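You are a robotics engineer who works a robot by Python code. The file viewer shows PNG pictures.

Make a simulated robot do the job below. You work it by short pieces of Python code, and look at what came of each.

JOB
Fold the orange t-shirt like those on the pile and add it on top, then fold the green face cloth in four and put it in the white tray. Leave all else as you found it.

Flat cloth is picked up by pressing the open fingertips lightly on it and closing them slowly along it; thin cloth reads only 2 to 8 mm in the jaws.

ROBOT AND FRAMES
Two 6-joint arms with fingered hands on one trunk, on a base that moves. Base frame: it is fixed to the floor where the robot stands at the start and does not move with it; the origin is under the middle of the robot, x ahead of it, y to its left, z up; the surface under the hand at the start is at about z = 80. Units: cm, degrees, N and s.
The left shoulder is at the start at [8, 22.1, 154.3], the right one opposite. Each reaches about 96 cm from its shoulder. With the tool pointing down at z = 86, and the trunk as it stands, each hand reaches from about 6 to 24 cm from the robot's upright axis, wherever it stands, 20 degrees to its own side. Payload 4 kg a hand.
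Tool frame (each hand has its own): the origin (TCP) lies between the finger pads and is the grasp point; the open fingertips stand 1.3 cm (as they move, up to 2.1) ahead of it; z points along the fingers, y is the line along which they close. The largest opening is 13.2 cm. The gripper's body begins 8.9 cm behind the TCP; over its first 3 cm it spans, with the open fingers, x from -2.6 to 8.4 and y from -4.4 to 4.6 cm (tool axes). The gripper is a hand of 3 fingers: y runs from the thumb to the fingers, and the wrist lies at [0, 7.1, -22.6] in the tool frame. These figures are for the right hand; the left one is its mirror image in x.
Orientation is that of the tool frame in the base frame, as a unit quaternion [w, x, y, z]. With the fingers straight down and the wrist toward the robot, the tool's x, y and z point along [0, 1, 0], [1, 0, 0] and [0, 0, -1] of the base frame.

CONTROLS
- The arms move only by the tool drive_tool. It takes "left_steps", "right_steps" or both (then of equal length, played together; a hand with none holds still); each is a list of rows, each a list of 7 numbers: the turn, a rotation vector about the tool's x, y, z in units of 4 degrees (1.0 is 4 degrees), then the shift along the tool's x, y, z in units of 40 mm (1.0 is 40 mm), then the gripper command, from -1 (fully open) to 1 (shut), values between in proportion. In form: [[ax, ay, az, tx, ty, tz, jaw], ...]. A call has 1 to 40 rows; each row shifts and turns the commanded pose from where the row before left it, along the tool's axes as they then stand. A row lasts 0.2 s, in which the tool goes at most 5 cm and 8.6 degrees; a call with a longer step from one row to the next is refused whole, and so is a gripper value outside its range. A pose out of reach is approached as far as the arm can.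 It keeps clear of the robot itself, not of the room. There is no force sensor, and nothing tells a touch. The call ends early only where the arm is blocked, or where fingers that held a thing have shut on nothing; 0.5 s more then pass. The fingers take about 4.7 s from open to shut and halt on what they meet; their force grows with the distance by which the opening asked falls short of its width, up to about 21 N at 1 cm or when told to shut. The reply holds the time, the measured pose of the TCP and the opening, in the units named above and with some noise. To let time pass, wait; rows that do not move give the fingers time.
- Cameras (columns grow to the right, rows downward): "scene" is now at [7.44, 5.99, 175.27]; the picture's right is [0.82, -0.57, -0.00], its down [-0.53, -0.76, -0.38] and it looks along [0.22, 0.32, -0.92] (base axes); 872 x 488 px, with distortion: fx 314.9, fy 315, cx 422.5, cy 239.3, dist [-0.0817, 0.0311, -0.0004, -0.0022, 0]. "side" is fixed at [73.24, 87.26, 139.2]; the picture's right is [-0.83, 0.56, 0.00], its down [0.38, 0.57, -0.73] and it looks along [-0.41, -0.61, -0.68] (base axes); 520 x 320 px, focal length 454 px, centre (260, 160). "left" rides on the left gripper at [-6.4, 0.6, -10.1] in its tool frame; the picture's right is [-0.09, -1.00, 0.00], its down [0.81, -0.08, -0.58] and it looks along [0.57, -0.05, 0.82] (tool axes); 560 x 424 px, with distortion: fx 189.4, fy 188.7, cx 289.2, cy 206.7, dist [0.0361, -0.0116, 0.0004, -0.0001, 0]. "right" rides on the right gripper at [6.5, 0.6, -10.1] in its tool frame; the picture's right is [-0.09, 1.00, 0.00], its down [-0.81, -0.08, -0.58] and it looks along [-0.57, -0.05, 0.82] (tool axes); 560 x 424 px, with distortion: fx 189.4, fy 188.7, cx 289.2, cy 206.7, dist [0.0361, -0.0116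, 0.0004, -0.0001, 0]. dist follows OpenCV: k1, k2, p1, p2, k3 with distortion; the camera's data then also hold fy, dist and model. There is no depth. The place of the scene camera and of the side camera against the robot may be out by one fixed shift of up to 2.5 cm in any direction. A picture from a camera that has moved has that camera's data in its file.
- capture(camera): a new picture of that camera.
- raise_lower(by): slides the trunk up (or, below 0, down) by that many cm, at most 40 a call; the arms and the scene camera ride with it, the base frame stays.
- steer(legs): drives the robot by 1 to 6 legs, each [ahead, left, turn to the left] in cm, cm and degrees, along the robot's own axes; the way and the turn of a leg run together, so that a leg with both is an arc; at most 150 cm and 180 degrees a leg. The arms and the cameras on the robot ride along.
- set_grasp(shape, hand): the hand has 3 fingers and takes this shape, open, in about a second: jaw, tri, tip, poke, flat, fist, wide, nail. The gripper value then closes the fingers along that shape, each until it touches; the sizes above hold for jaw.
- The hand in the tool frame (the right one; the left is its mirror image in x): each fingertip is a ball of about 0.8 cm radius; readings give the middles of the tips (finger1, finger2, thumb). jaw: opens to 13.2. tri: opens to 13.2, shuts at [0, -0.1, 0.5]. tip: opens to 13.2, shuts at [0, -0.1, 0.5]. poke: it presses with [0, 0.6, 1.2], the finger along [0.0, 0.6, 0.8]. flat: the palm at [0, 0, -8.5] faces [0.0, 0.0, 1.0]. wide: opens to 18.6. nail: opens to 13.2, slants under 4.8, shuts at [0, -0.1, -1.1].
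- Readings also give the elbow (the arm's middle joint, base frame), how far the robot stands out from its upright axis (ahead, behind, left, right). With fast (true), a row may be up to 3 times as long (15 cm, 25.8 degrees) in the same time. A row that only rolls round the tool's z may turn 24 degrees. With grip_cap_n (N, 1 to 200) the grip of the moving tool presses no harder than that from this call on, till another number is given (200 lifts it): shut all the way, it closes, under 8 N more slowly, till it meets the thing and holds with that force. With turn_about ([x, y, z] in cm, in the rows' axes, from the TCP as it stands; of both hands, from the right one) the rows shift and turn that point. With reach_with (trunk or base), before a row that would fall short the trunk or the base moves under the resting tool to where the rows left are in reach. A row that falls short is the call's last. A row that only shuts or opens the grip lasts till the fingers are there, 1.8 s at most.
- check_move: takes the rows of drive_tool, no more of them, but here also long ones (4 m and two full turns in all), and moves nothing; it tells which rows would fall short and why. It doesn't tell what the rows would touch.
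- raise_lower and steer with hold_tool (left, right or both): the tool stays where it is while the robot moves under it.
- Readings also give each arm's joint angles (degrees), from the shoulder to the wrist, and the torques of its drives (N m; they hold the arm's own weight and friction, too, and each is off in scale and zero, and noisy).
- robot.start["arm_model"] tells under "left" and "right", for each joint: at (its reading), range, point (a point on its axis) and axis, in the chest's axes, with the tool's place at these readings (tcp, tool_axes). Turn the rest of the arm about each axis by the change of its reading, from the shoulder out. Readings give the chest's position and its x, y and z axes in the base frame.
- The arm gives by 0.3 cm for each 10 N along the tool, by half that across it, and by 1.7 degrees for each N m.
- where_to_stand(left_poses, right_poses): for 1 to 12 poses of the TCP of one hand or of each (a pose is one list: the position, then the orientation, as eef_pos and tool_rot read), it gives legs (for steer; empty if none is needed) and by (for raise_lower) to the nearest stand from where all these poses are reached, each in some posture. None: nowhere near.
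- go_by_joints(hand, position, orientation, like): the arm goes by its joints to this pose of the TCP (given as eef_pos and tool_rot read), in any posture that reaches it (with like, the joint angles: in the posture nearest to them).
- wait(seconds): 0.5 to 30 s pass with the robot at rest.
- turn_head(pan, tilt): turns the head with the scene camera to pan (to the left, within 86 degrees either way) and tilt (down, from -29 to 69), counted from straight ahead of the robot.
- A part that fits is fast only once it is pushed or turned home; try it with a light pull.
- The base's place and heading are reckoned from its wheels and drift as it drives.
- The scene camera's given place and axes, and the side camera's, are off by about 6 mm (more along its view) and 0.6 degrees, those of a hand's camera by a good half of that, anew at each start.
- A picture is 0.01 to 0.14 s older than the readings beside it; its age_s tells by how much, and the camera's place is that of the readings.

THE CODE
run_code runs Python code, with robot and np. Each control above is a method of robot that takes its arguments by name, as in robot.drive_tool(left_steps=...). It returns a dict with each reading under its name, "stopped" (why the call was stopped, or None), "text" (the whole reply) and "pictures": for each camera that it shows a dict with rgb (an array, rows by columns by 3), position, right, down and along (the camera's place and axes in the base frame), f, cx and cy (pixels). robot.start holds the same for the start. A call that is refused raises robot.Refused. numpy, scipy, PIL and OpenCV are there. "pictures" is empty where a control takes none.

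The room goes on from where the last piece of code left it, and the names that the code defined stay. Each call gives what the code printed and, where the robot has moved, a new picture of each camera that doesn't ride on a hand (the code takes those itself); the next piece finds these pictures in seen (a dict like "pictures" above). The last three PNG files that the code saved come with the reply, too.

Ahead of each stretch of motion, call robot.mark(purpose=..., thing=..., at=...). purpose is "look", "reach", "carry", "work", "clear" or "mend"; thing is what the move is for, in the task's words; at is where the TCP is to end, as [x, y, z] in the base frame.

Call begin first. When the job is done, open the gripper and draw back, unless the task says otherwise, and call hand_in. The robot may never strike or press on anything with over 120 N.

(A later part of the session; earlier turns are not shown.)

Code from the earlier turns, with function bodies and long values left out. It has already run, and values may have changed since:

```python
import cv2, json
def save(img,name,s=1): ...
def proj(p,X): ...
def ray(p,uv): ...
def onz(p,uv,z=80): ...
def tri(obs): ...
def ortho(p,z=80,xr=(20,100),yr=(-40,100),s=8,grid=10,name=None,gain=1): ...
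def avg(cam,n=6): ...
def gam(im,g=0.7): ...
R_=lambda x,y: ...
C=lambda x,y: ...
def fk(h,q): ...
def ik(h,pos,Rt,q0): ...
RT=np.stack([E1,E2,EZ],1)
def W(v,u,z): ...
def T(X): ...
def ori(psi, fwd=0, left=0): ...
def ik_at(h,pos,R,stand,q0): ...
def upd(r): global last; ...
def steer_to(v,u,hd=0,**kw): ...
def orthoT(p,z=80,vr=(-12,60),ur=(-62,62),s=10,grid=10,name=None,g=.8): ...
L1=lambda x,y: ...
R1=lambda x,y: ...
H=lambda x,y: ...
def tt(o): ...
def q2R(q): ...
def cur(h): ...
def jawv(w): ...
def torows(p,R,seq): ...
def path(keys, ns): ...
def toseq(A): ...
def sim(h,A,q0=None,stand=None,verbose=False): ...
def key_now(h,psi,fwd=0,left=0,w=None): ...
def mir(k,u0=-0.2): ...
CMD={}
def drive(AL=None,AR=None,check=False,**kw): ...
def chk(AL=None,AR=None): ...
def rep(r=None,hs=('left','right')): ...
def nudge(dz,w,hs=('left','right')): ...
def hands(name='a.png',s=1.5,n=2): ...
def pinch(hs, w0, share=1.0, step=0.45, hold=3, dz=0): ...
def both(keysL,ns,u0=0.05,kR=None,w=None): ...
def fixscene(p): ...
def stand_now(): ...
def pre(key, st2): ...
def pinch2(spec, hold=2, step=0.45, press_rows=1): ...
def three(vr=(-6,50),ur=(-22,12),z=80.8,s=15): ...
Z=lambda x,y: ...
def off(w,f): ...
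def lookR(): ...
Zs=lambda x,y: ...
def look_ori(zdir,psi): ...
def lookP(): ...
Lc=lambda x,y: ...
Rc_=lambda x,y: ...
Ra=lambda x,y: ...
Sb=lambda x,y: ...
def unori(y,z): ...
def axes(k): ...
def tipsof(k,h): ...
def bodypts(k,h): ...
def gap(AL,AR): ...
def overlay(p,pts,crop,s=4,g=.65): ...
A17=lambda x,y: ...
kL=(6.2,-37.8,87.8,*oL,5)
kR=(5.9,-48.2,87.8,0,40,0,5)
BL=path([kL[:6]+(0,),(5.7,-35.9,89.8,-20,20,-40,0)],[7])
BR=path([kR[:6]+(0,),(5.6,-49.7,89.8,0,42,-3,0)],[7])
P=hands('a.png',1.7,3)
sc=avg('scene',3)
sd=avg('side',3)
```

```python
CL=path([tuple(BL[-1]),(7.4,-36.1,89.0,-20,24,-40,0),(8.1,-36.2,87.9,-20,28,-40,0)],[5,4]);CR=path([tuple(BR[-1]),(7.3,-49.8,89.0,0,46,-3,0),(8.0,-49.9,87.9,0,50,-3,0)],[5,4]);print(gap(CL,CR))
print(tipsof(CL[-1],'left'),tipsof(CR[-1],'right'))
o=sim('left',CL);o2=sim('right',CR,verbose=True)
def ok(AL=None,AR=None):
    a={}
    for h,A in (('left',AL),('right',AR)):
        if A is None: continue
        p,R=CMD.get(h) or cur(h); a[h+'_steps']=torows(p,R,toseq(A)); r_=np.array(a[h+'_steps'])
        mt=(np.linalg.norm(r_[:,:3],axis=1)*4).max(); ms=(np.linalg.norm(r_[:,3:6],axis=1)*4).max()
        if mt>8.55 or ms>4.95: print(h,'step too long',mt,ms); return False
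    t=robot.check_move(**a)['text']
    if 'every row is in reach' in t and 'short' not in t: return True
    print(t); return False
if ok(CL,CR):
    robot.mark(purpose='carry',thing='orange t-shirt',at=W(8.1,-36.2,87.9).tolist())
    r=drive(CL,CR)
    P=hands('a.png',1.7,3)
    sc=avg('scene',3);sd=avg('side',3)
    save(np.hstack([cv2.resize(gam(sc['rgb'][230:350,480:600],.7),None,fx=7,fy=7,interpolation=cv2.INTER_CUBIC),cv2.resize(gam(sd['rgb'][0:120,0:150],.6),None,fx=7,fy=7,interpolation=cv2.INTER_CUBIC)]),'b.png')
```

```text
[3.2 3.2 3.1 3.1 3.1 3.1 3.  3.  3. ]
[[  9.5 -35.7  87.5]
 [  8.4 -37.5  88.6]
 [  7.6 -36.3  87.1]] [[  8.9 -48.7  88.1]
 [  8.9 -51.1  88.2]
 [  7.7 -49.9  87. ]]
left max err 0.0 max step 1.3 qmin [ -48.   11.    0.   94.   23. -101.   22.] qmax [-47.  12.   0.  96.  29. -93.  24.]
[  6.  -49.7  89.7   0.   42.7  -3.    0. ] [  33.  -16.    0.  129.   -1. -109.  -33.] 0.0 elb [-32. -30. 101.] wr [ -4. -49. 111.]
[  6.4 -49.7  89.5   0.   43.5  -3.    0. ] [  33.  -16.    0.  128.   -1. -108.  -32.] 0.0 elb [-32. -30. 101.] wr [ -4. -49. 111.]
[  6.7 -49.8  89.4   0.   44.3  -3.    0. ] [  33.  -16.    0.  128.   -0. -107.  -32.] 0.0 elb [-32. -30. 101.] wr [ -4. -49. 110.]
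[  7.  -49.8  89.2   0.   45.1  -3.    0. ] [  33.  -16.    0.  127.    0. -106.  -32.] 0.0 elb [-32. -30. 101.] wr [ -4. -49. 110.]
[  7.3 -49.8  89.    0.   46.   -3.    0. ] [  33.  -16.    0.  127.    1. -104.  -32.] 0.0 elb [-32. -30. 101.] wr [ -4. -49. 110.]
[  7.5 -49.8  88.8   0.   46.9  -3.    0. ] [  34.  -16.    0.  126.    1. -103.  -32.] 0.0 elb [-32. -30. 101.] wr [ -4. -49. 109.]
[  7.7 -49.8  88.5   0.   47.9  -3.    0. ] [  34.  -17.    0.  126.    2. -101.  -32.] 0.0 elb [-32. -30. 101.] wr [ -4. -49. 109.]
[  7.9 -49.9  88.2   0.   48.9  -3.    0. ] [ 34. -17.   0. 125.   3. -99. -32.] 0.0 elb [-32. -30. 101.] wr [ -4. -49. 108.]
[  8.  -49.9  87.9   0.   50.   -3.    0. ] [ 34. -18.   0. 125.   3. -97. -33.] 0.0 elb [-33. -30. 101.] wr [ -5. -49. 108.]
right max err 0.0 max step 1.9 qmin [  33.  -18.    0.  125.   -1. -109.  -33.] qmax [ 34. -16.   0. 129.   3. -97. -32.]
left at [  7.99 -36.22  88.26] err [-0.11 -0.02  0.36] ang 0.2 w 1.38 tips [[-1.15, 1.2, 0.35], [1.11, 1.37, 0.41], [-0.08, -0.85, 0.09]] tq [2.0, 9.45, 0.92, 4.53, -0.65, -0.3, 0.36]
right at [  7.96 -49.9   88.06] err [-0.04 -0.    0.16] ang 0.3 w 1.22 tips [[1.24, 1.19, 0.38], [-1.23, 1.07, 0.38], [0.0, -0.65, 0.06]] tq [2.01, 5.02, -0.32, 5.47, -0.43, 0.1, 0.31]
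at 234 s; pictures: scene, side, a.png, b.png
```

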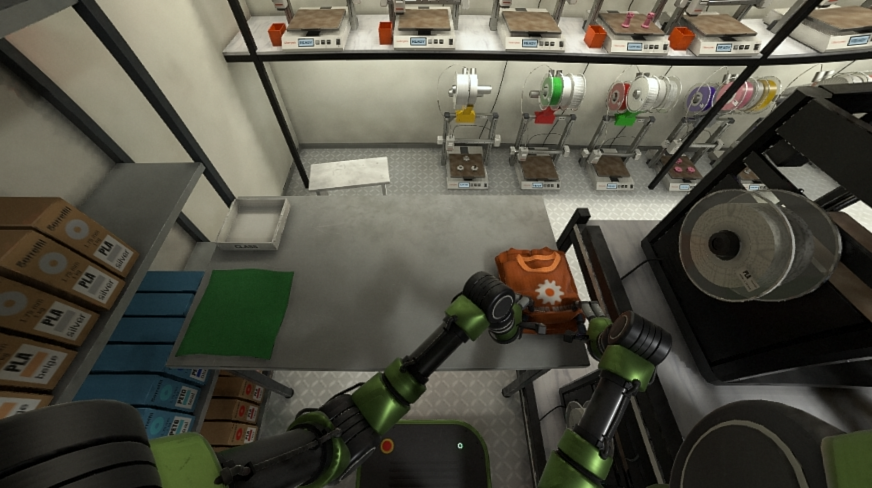

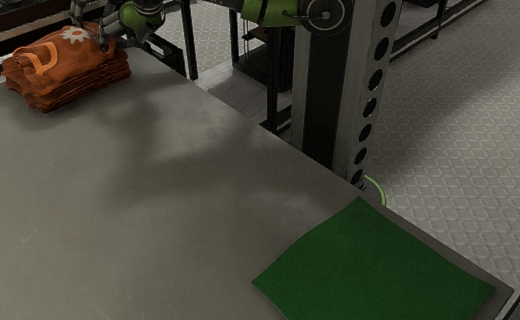

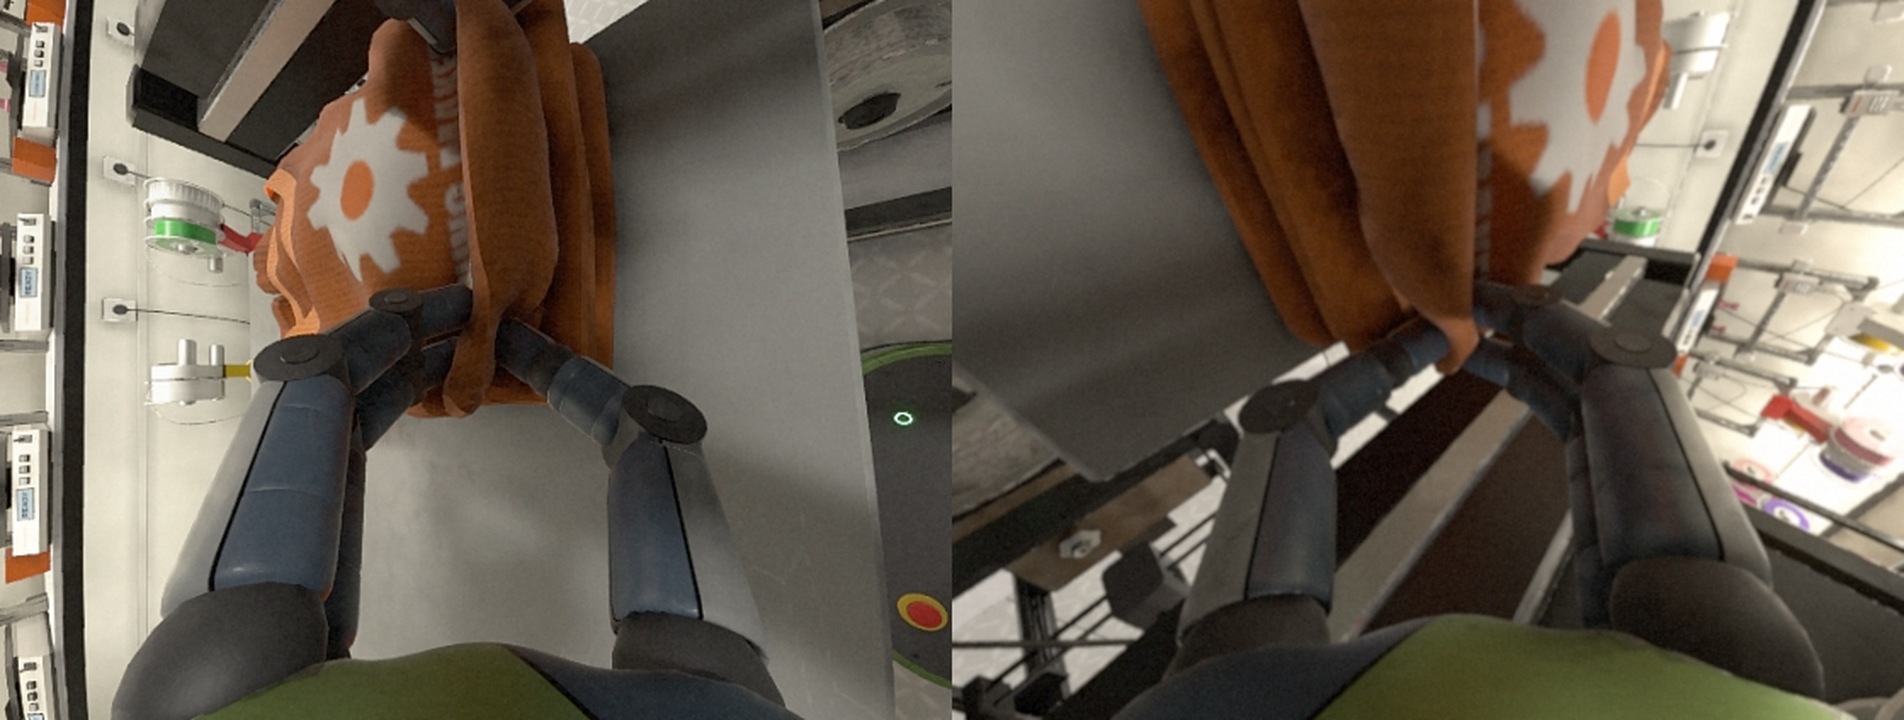

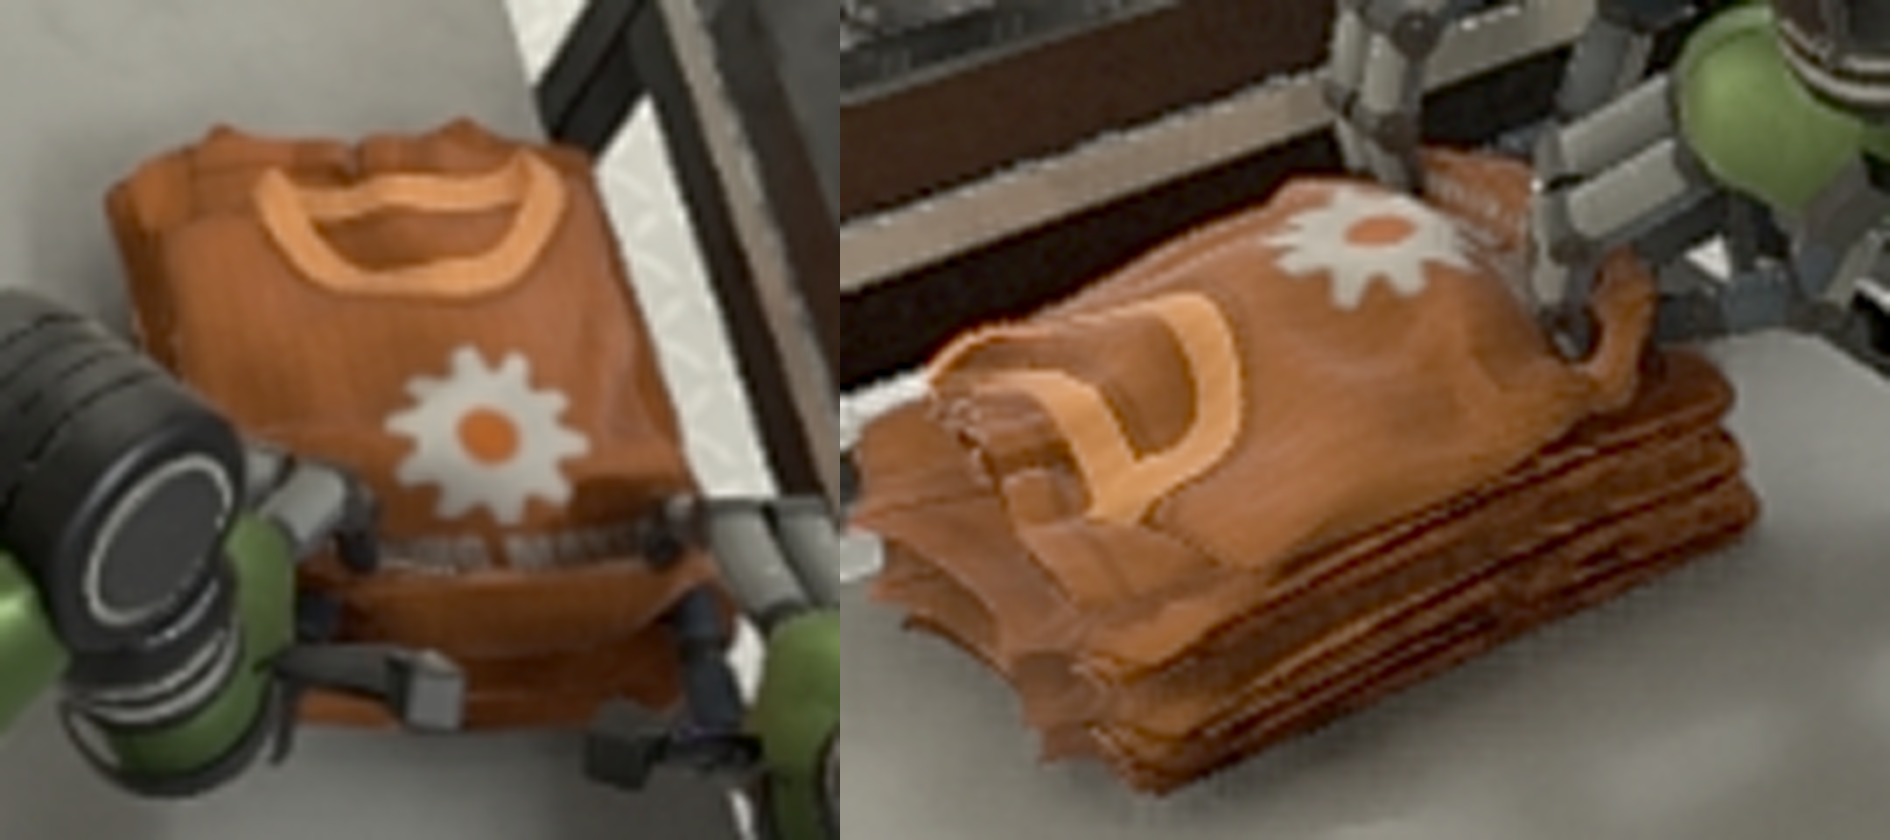

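```python
DL=path([tuple(CL[-1]),(7.5,-36.2,88.6,-20,28,-40,0),(6.2,-36.2,88.3,-20,28,-40,0)],[2,4]);DR=path([tuple(CR[-1]),(7.4,-49.9,88.5,0,50,-3,0),(6.2,-49.9,88.1,0,50,-3,0)],[2,4])
def lookQ():
    P=hands('a.png',1.7,3)
    sc=avg('scene',3);sd=avg('side',3)
    save(np.hstack([cv2.resize(gam(sc['rgb'][230:350,480:600],.7),None,fx=7,fy=7,interpolation=cv2.INTER_CUBIC),cv2.resize(gam(sd['rgb'][0:120,0:150],.6),None,fx=7,fy=7,interpolation=cv2.INTER_CUBIC)]),'b.png')
    return P,sc,sd
if ok(DL,DR):
    robot.mark(purpose='mend',thing='orange t-shirt',at=W(6.2,-36.2,88.3).tolist())
    r=drive(DL,DR)
    P,sc,sd=lookQ()
```

```text
left at [  6.45 -36.28  88.14] err [ 0.25 -0.08 -0.16] ang 0.2 w 1.38 tips [[-1.15, 1.2, 0.35], [1.11, 1.37, 0.41], [-0.08, -0.85, 0.09]] tq [1.08, 9.76, 0.84, 4.88, 0.13, -0.58, 0.12]
right at [  6.39 -49.94  88.04] err [ 0.19 -0.04 -0.06] ang 0.4 w 1.22 tips [[1.24, 1.19, 0.38], [-1.23, 1.07, 0.38], [0.0, -0.65, 0.06]] tq [1.54, 4.43, -0.38, 6.36, -0.59, 0.05, 0.36]
at 236 s; pictures: scene, side, a.png, b.png
```

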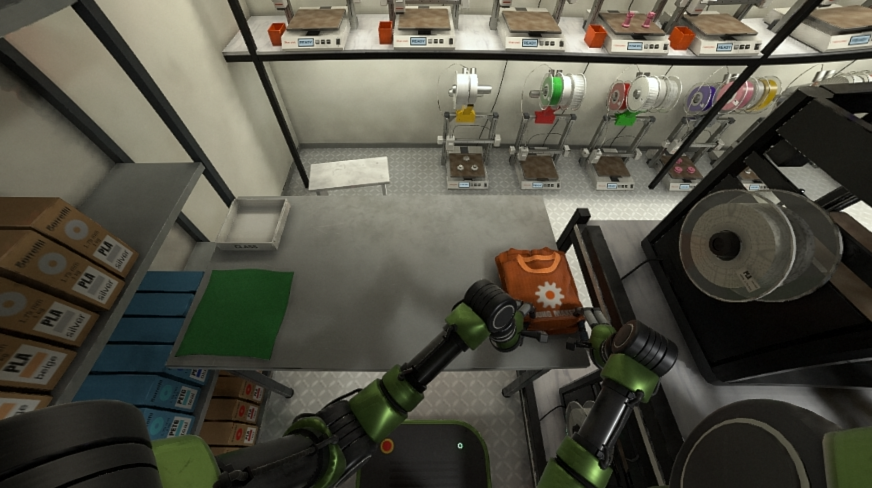

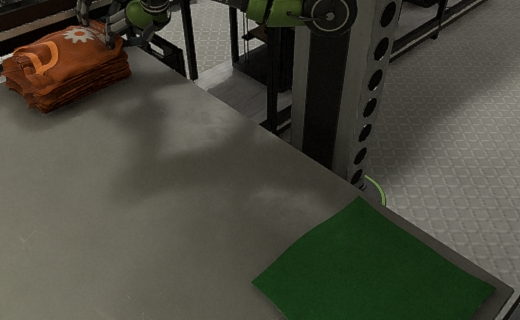

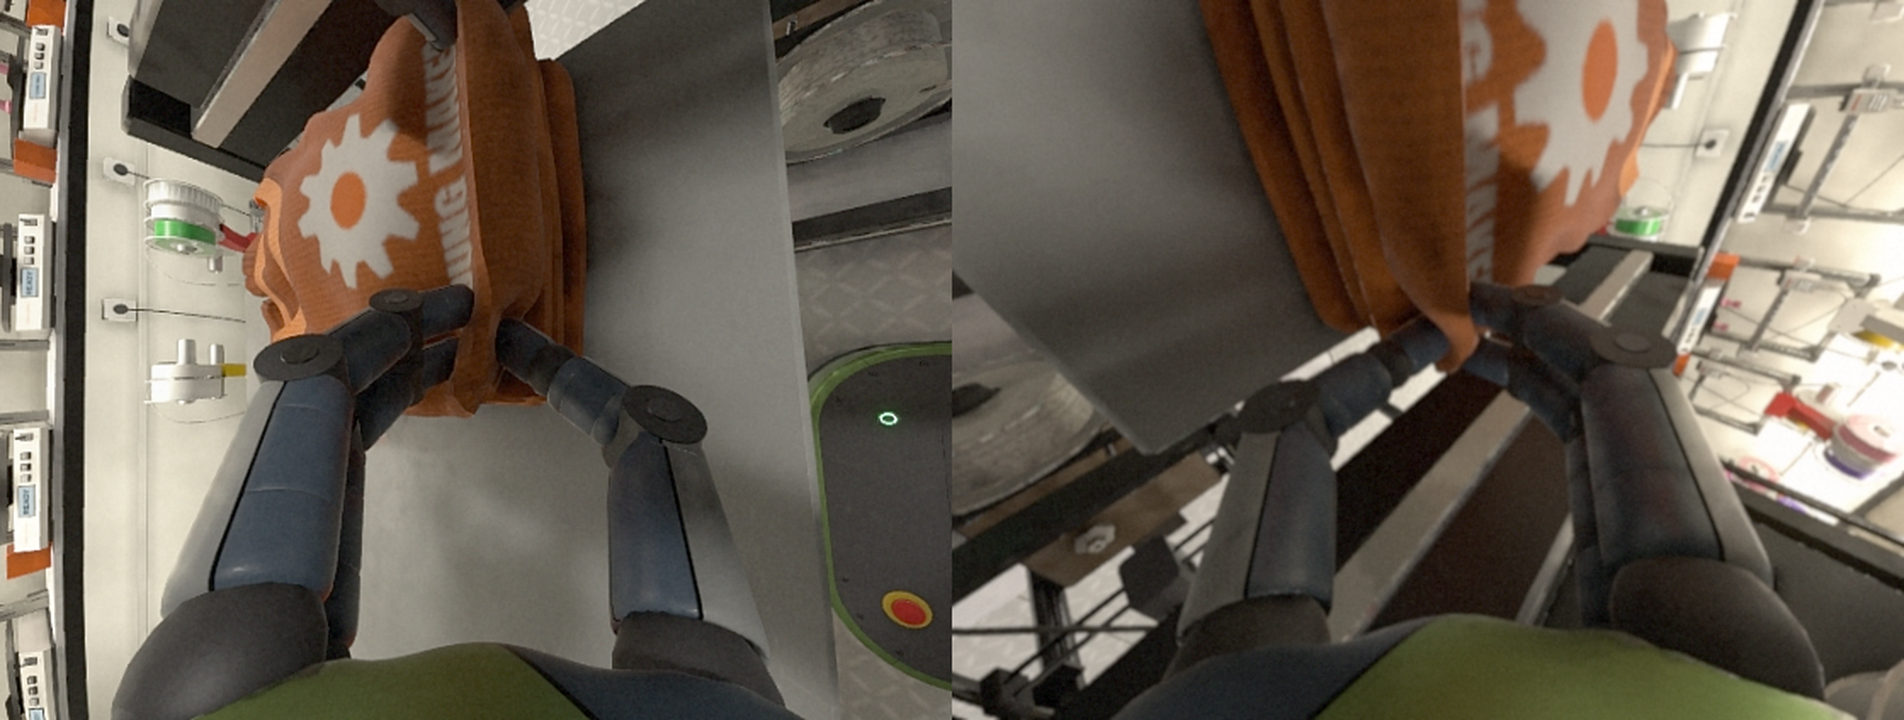

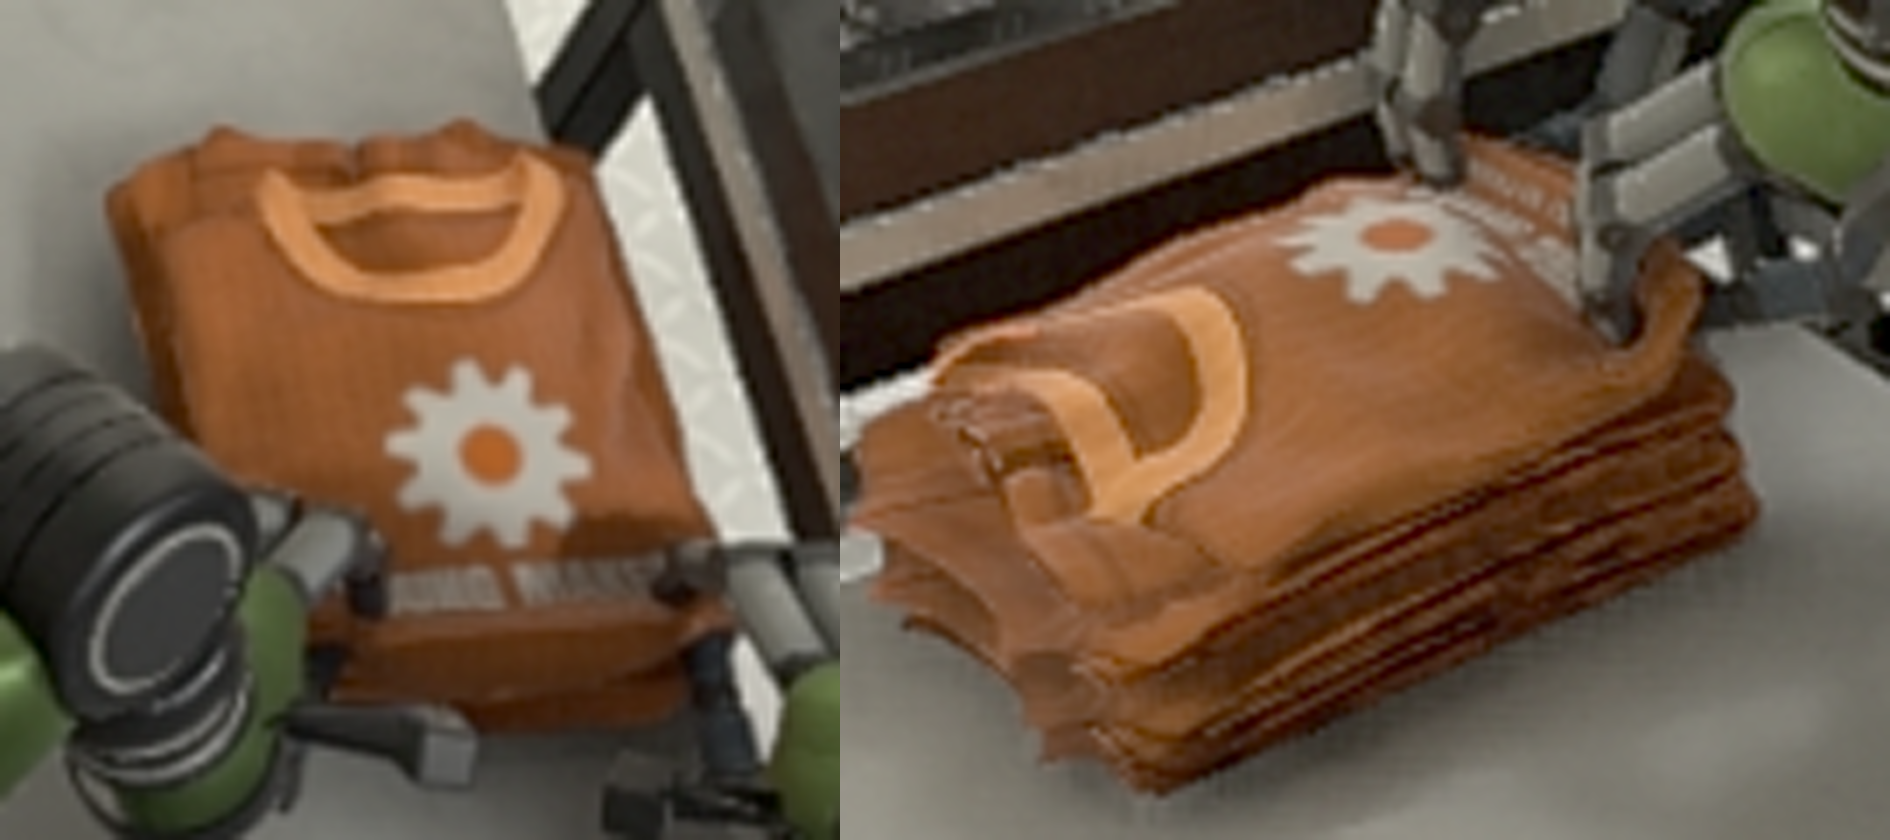

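```python
EL=path([tuple(DL[-1]),(5.3,-36.0,88.6,-20,28,-40,2.6),(3.0,-34.6,90.0,-20,28,-42,4.2)],[6,4]);ER=path([tuple(DR[-1]),(5.2,-49.9,88.6,0,50,-3,2.6),(2.8,-49.7,89.8,0,50,-3,4.2)],[6,4])
if ok(EL,ER):
    robot.mark(purpose='clear',thing='orange t-shirt',at=W(3,-34.6,90).tolist())
    r=drive(EL,ER)
    P,sc,sd=lookQ()
```

```text
right hand would fall short: row 10 (row 10: the arm would meet the robot's body; short by 0.5 cm and 0.0 degrees; the last pose is in reach with the trunk moved by -5.0 cm; with reach_with the robot looks for a place from which the rows are in reach)
left fingertips at the last pose, as now bent (base frame): [[46.0, -8.3, 90.8], [46.8, -6.3, 89.8], [44.6, -7.2, 89.2]]
right fingertips at the last pose, as now bent (base frame): [[48.5, -20.8, 90.3], [48.8, -23.2, 90.4], [47.3, -22.3, 89.2]]
at 236 s; pictures: scene, side
```

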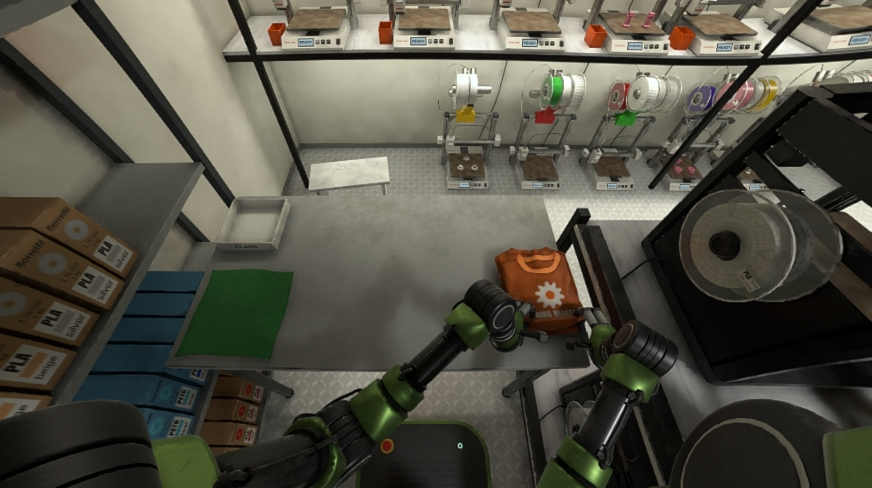

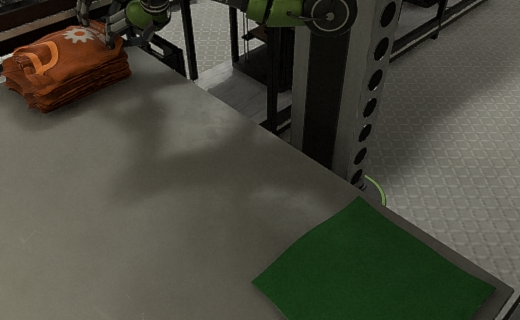

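```python
ER=path([tuple(DR[-1]),(5.2,-49.9,88.6,0,48,-3,2.6),(3.0,-49.7,89.9,0,43,-3,4.2)],[6,4])
print(gap(EL,ER))
if ok(EL,ER):
    robot.mark(purpose='clear',thing='orange t-shirt',at=W(3,-34.6,90).tolist())
    r=drive(EL,ER)
    P,sc,sd=lookQ()
```

```text
[3.  3.  3.  3.1 3.1 3.2 3.4 3.8 4.3 4.7]
left at [  2.83 -34.48  89.86] err [-0.17  0.12 -0.14] ang 0.3 w 4.19 tips [[-1.24, 2.91, 0.49], [1.18, 2.98, 0.4], [0.01, -2.95, 0.39]] tq [1.18, 9.95, 0.91, 5.99, 0.38, 0.45, -0.15]
right at [  2.93 -49.73  89.85] err [-0.07 -0.03 -0.05] ang 0.2 w 4.16 tips [[1.19, 2.9, 0.49], [-1.2, 2.89, 0.5], [-0.04, -3.0, 0.4]] tq [0.83, 3.73, -0.2, 6.61, -0.02, -0.32, 0.14]
at 239 s; pictures: scene, side, a.png, b.png
```

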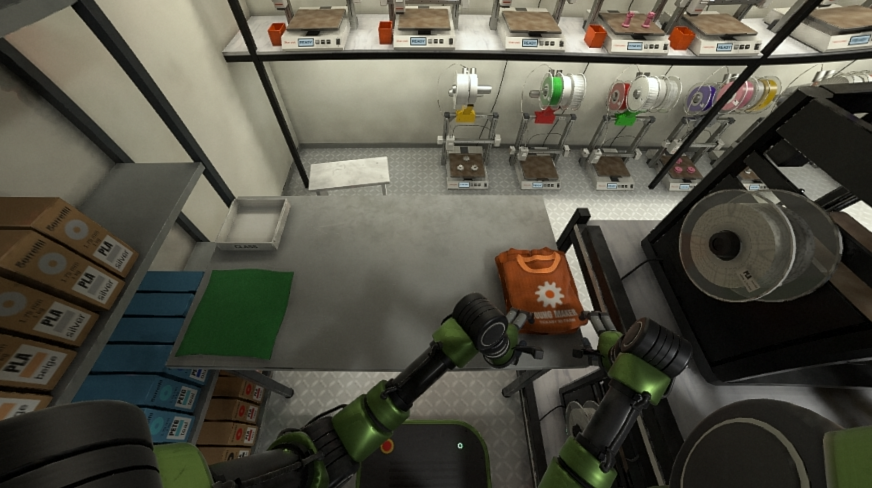

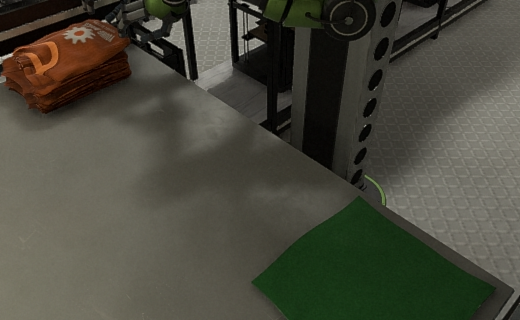

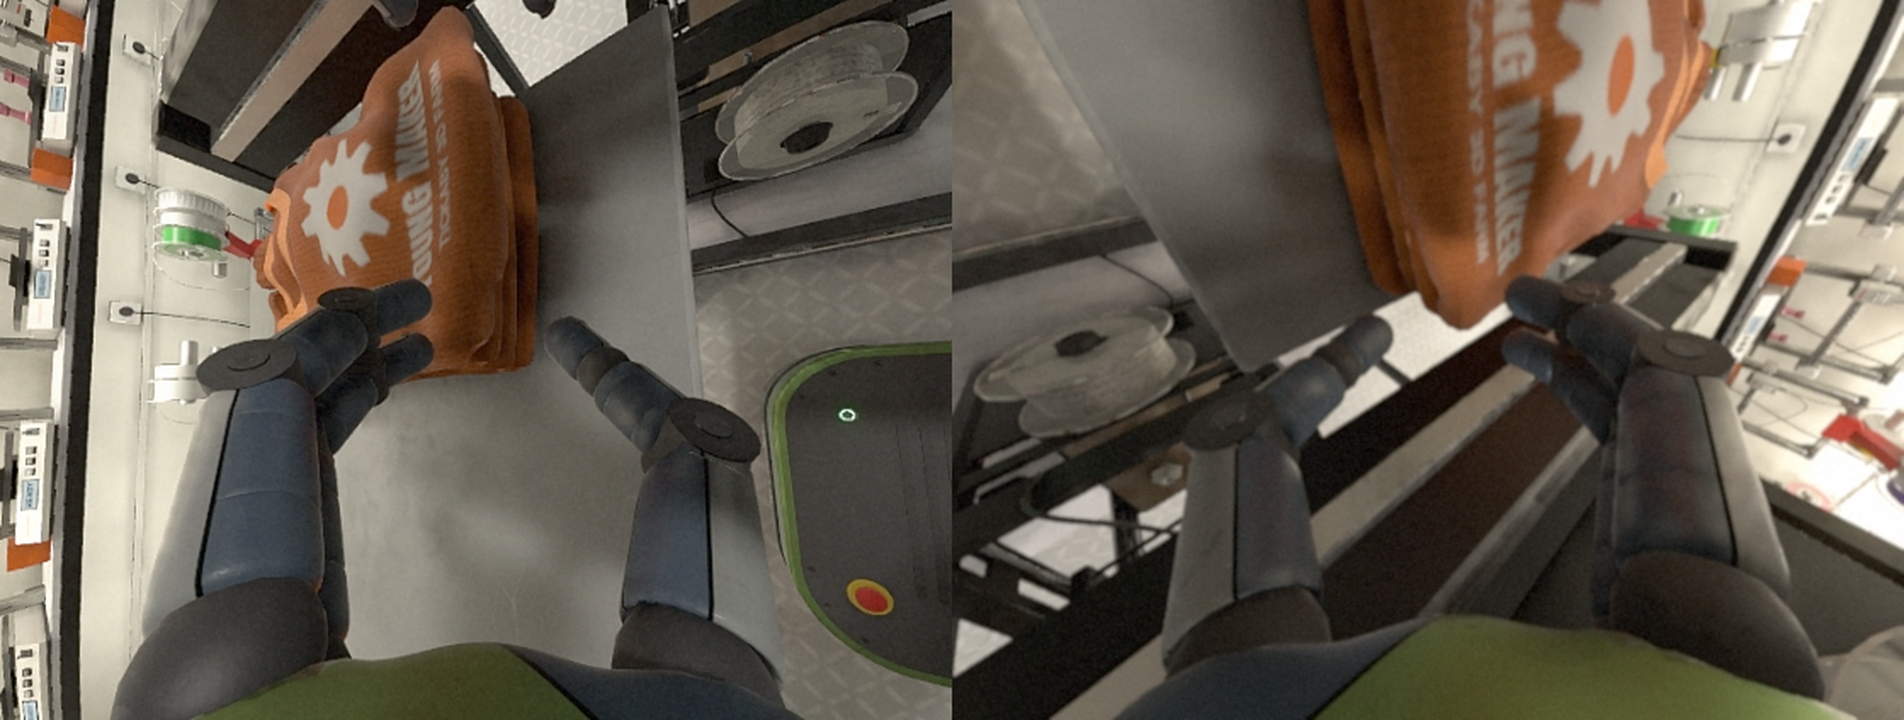

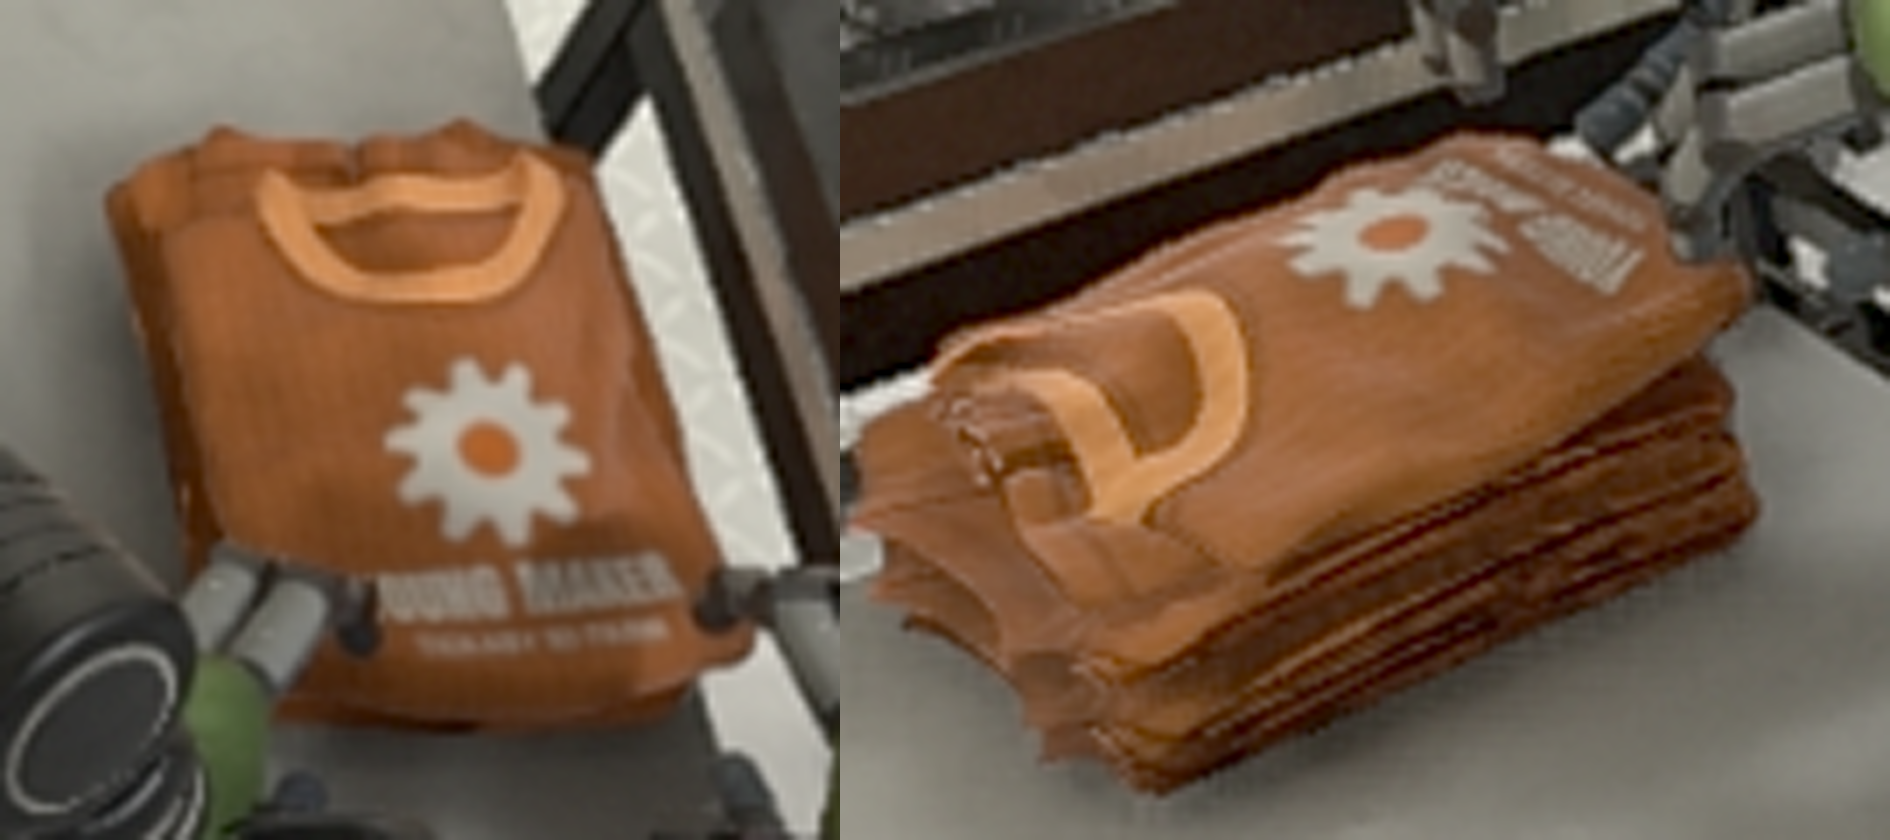

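```python
for n,l,r_ in [('gear',(338,206),(1620-952,76)),('Rtop',(418,62),(1503-952,272)),('small end',(436,63),(1482-952,262)),('cornerR',(450,8),(1463-952,327))]:
    print(n,tt([(P['left'],A17(*l)),(P['right'],A17(*r_))]))
print('cornerL',T(onz(P['left'],A17(482,366),87.5)), tt([(P['left'],A17(482,366)),(sd,((1745-840)/7,285/7))]))
S=fixscene(sc)
save(np.hstack([orthoT(S,z=87.5,vr=(-2,38),ur=(-58,-28),s=20,grid=2,g=.7),orthoT(P['left'],z=87.5,vr=(-2,38),ur=(-58,-28),s=20,grid=2,g=.7)]),'a.png')
save(np.hstack([orthoT(S,z=80.3,vr=(-8,60),ur=(20,62),s=15,grid=4,g=.7),orthoT(sd,z=80.3,vr=(-8,60),ur=(20,62),s=15,grid=4,g=.6)]),'b.png')
save(cv2.resize(gam(sc['rgb'][140:420,60:340],.7),None,fx=4,fy=4,interpolation=cv2.INTER_CUBIC),'c.png')
```

```text
gear (array([ 12.86, -42.79,  89.94]), [0.04, 0.04])
Rtop (array([  7.63, -49.2 ,  88.72]), [0.02, 0.02])
small end (array([  6.28, -48.27,  88.73]), [0.03, 0.03])
cornerR (array([  5.93, -51.7 ,  87.88]), [0.11, 0.11])
cornerL [[  5.02 -33.46  87.5 ]] (array([  3.9 , -33.44,  89.12]), [0.09, 0.09])
at 239 s; pictures: a.png, b.png, c.png
```

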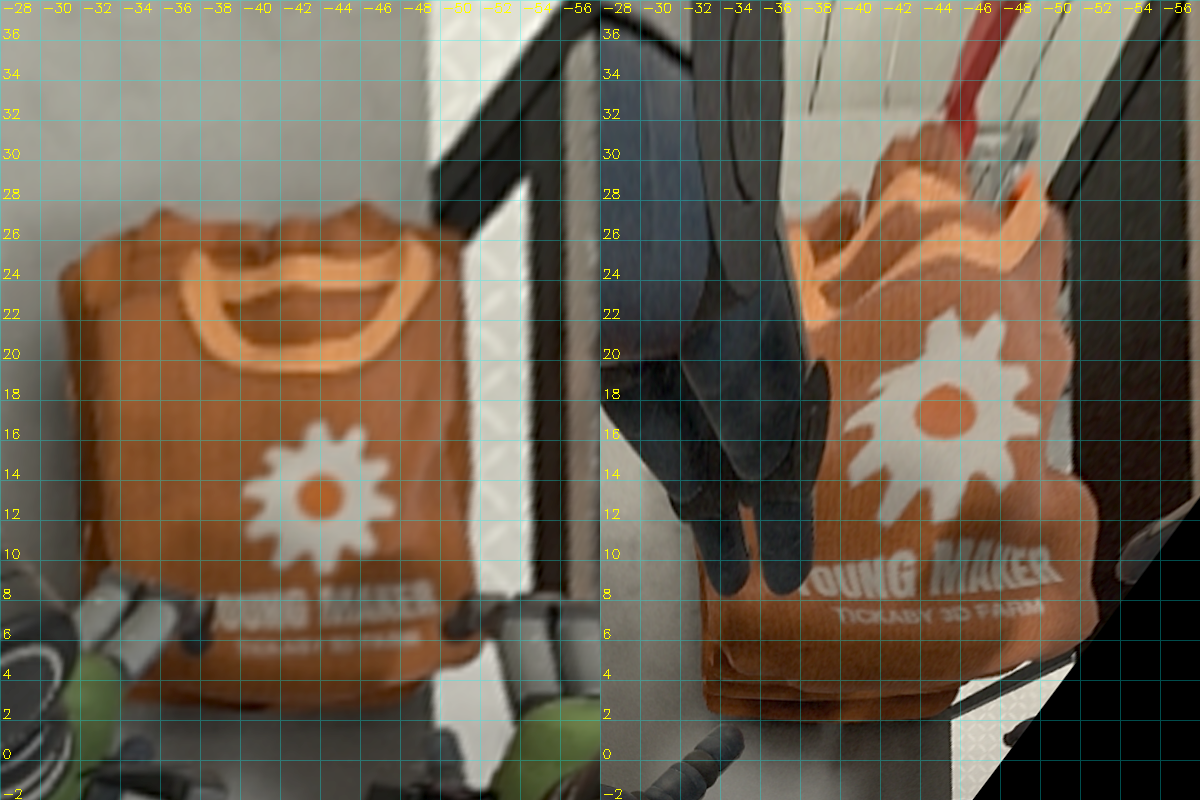

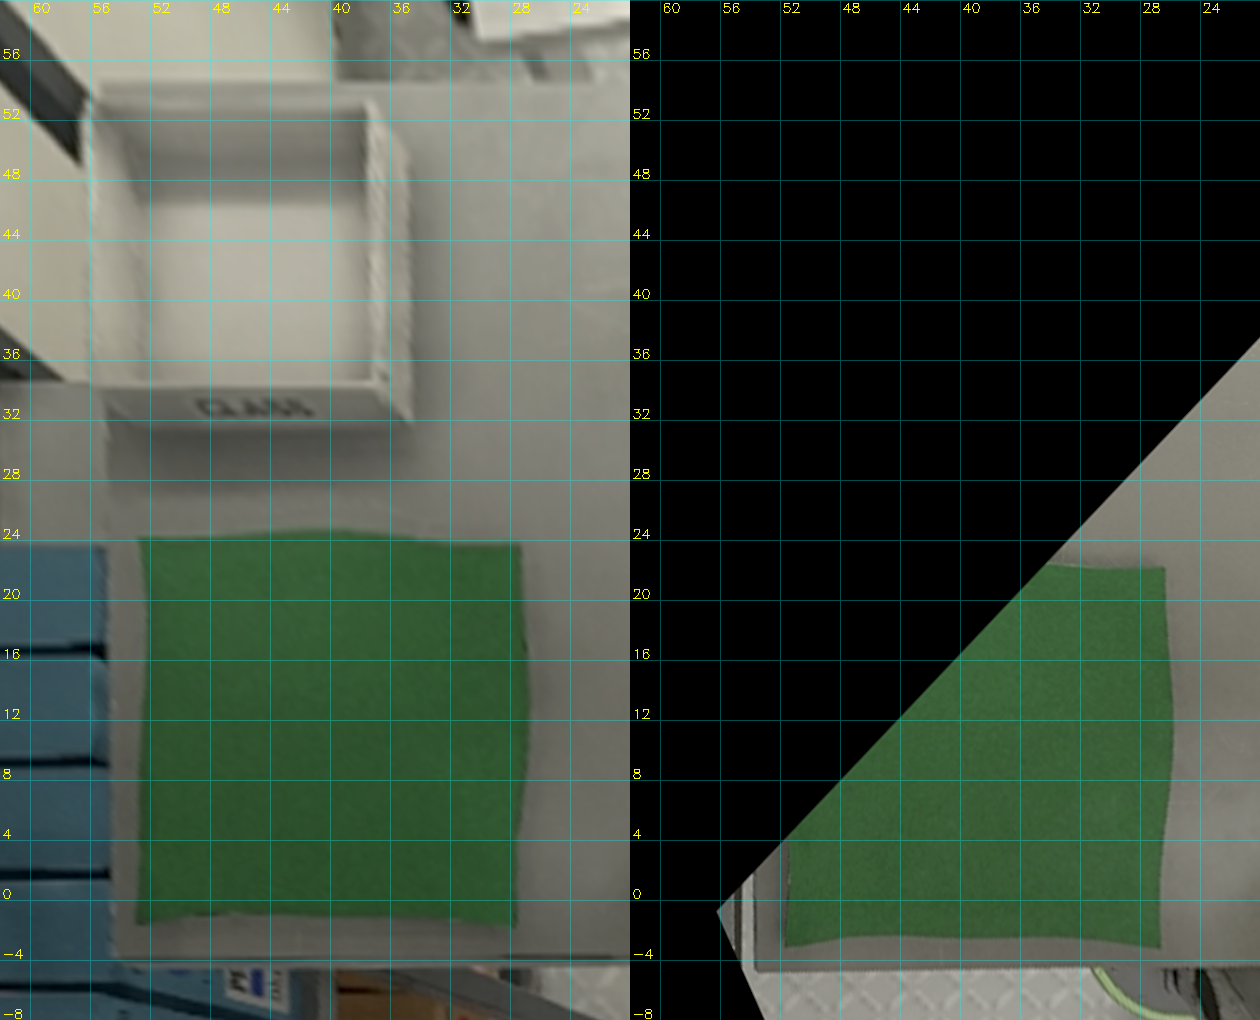

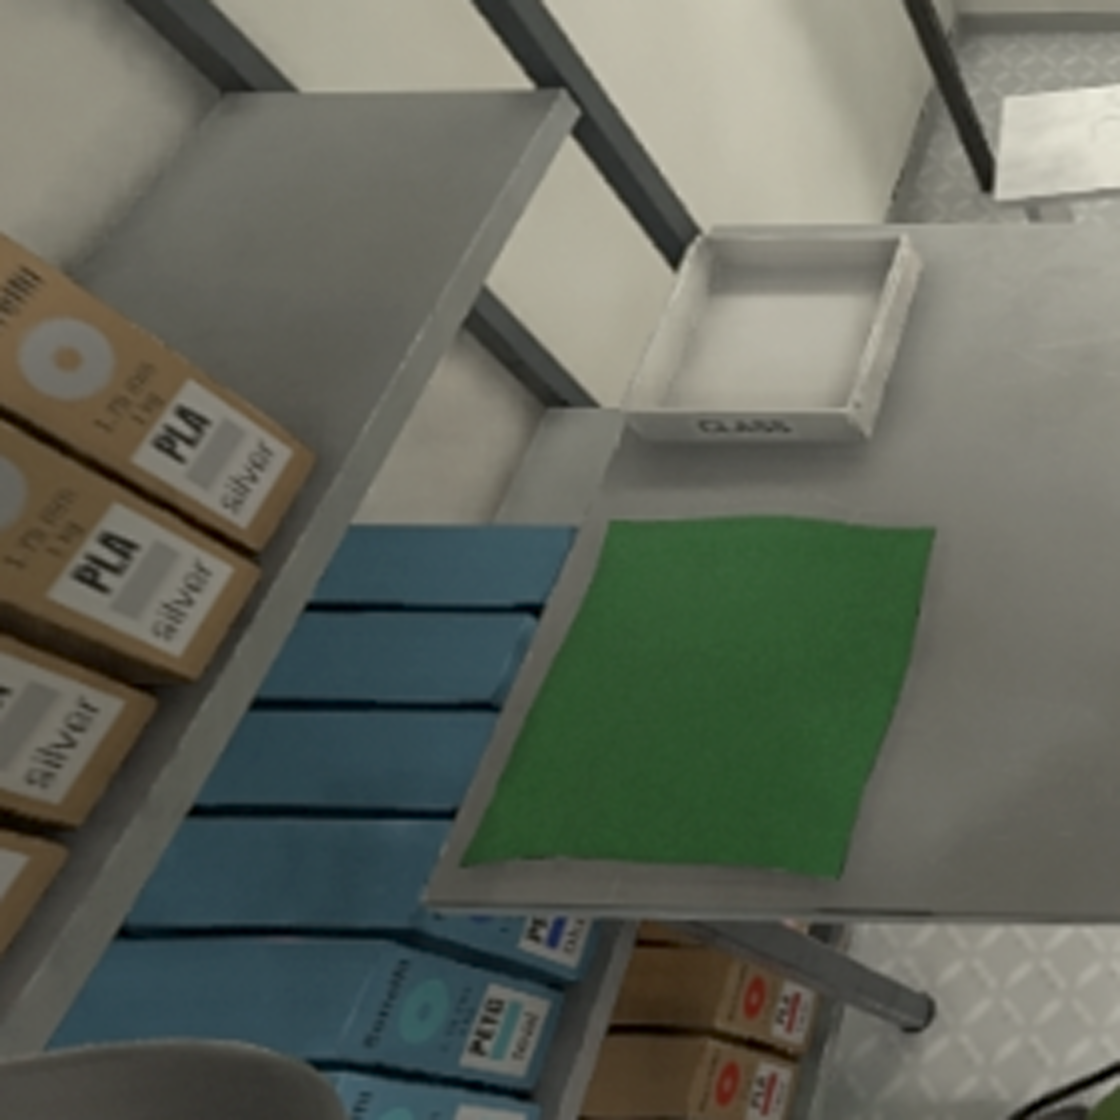

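```python
s0=robot.start['pictures']['side']
im=np.hstack([cv2.resize(gam(q['rgb'][0:120,0:150],.6),None,fx=6,fy=6,interpolation=cv2.INTER_CUBIC) for q in (s0,sd)])
save(im,'a.png')
print(robot.start['pictures'].keys())
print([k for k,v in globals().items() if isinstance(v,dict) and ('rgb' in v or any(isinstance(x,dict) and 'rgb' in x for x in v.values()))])
```

```text
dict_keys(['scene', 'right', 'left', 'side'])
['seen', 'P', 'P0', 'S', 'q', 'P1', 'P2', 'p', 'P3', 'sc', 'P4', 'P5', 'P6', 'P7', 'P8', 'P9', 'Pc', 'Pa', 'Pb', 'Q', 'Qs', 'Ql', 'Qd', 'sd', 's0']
at 239 s; pictures: a.png
```

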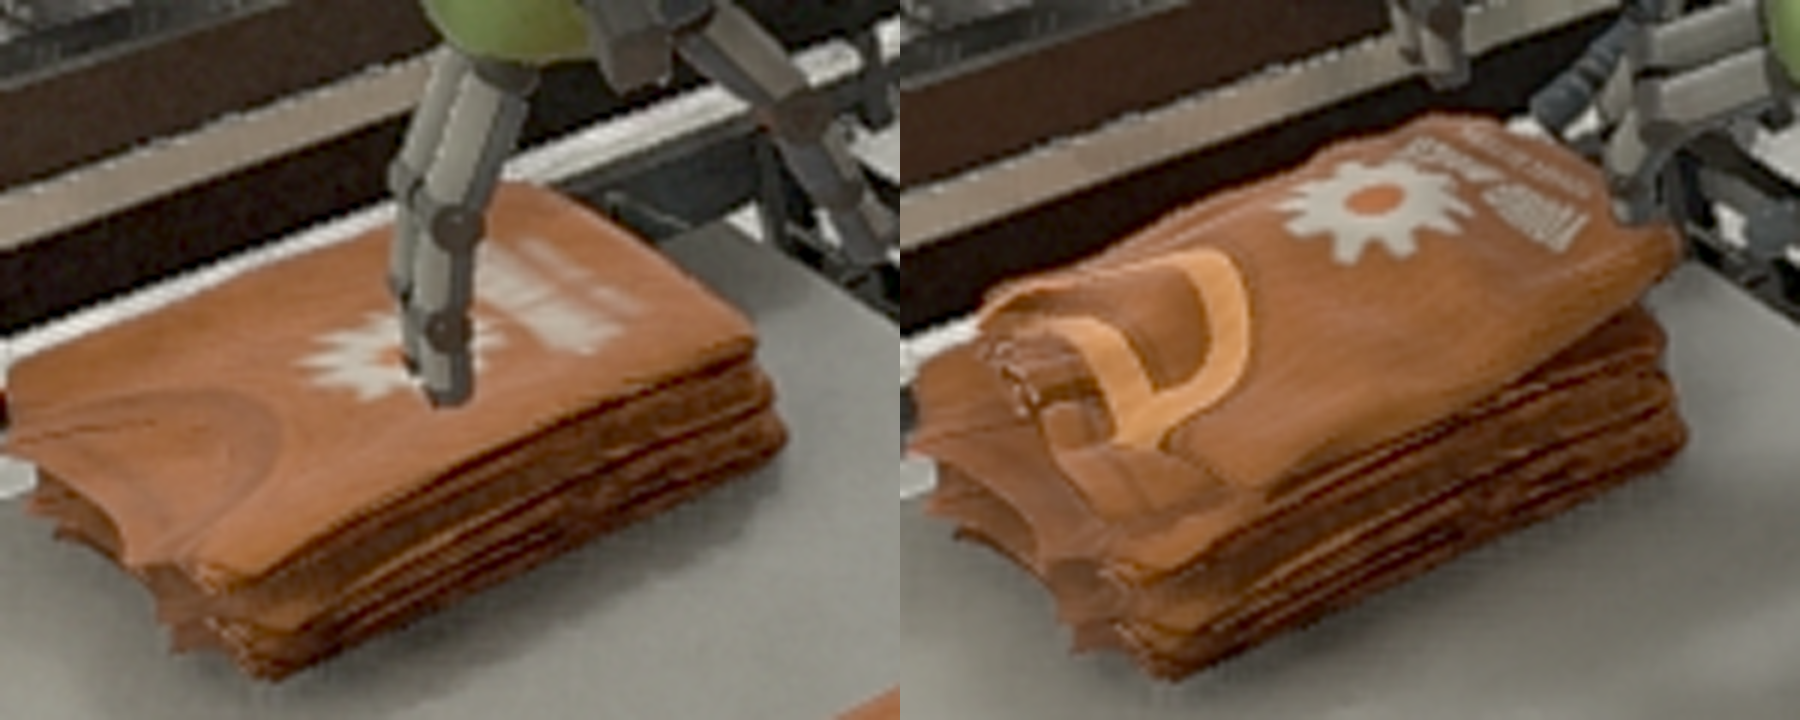

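```python
allp={}
for k,v in list(globals().items()):
    if isinstance(v,dict) and k not in('allp',):
        if 'rgb' in v and v['rgb'].shape[1]==872: allp[k]=v
        elif 'scene' in v and isinstance(v['scene'],dict) and 'rgb' in v['scene']: allp[k]=v['scene']
allp['start']=robot.start['pictures']['scene']
for k,v in allp.items(): print(k,T(v['position']).round(1),(np.array(v['along'])@RT).round(2))
save(gam(allp['start']['rgb'],.7),'a.png',2)
```

```text
seen [-21.9 -11.7 161.1] [ 0.57  0.   -0.82]
P0 [-32.2 -15.1 175.3] [ 0.27  0.27 -0.92]
S [-21.9 -11.7 161.1] [ 0.57  0.   -0.82]
P1 [-16.2  -1.2 177. ] [ 0.57 -0.   -0.82]
P3 [-54.8  -3.4 181. ] [ 0.57  0.   -0.82]
sc [-21.9 -11.7 161.1] [ 0.57  0.   -0.82]
P4 [-54.8  -3.5 181. ] [ 0.57  0.   -0.82]
Pc [-13.9  -2.5 160. ] [ 0.57  0.   -0.82]
Pa [-16.2  -1.2 177. ] [ 0.57 -0.   -0.82]
Pb [-54.8  -3.4 181. ] [ 0.57  0.   -0.82]
Q [-21.9 -11.7 161.1] [ 0.57  0.   -0.82]
Qs [-10.5 -11.4 161. ] [ 0.57  0.   -0.82]
start [-32.2 -15.1 175.3] [ 0.27  0.27 -0.92]
at 239 s; pictures: a.png
```

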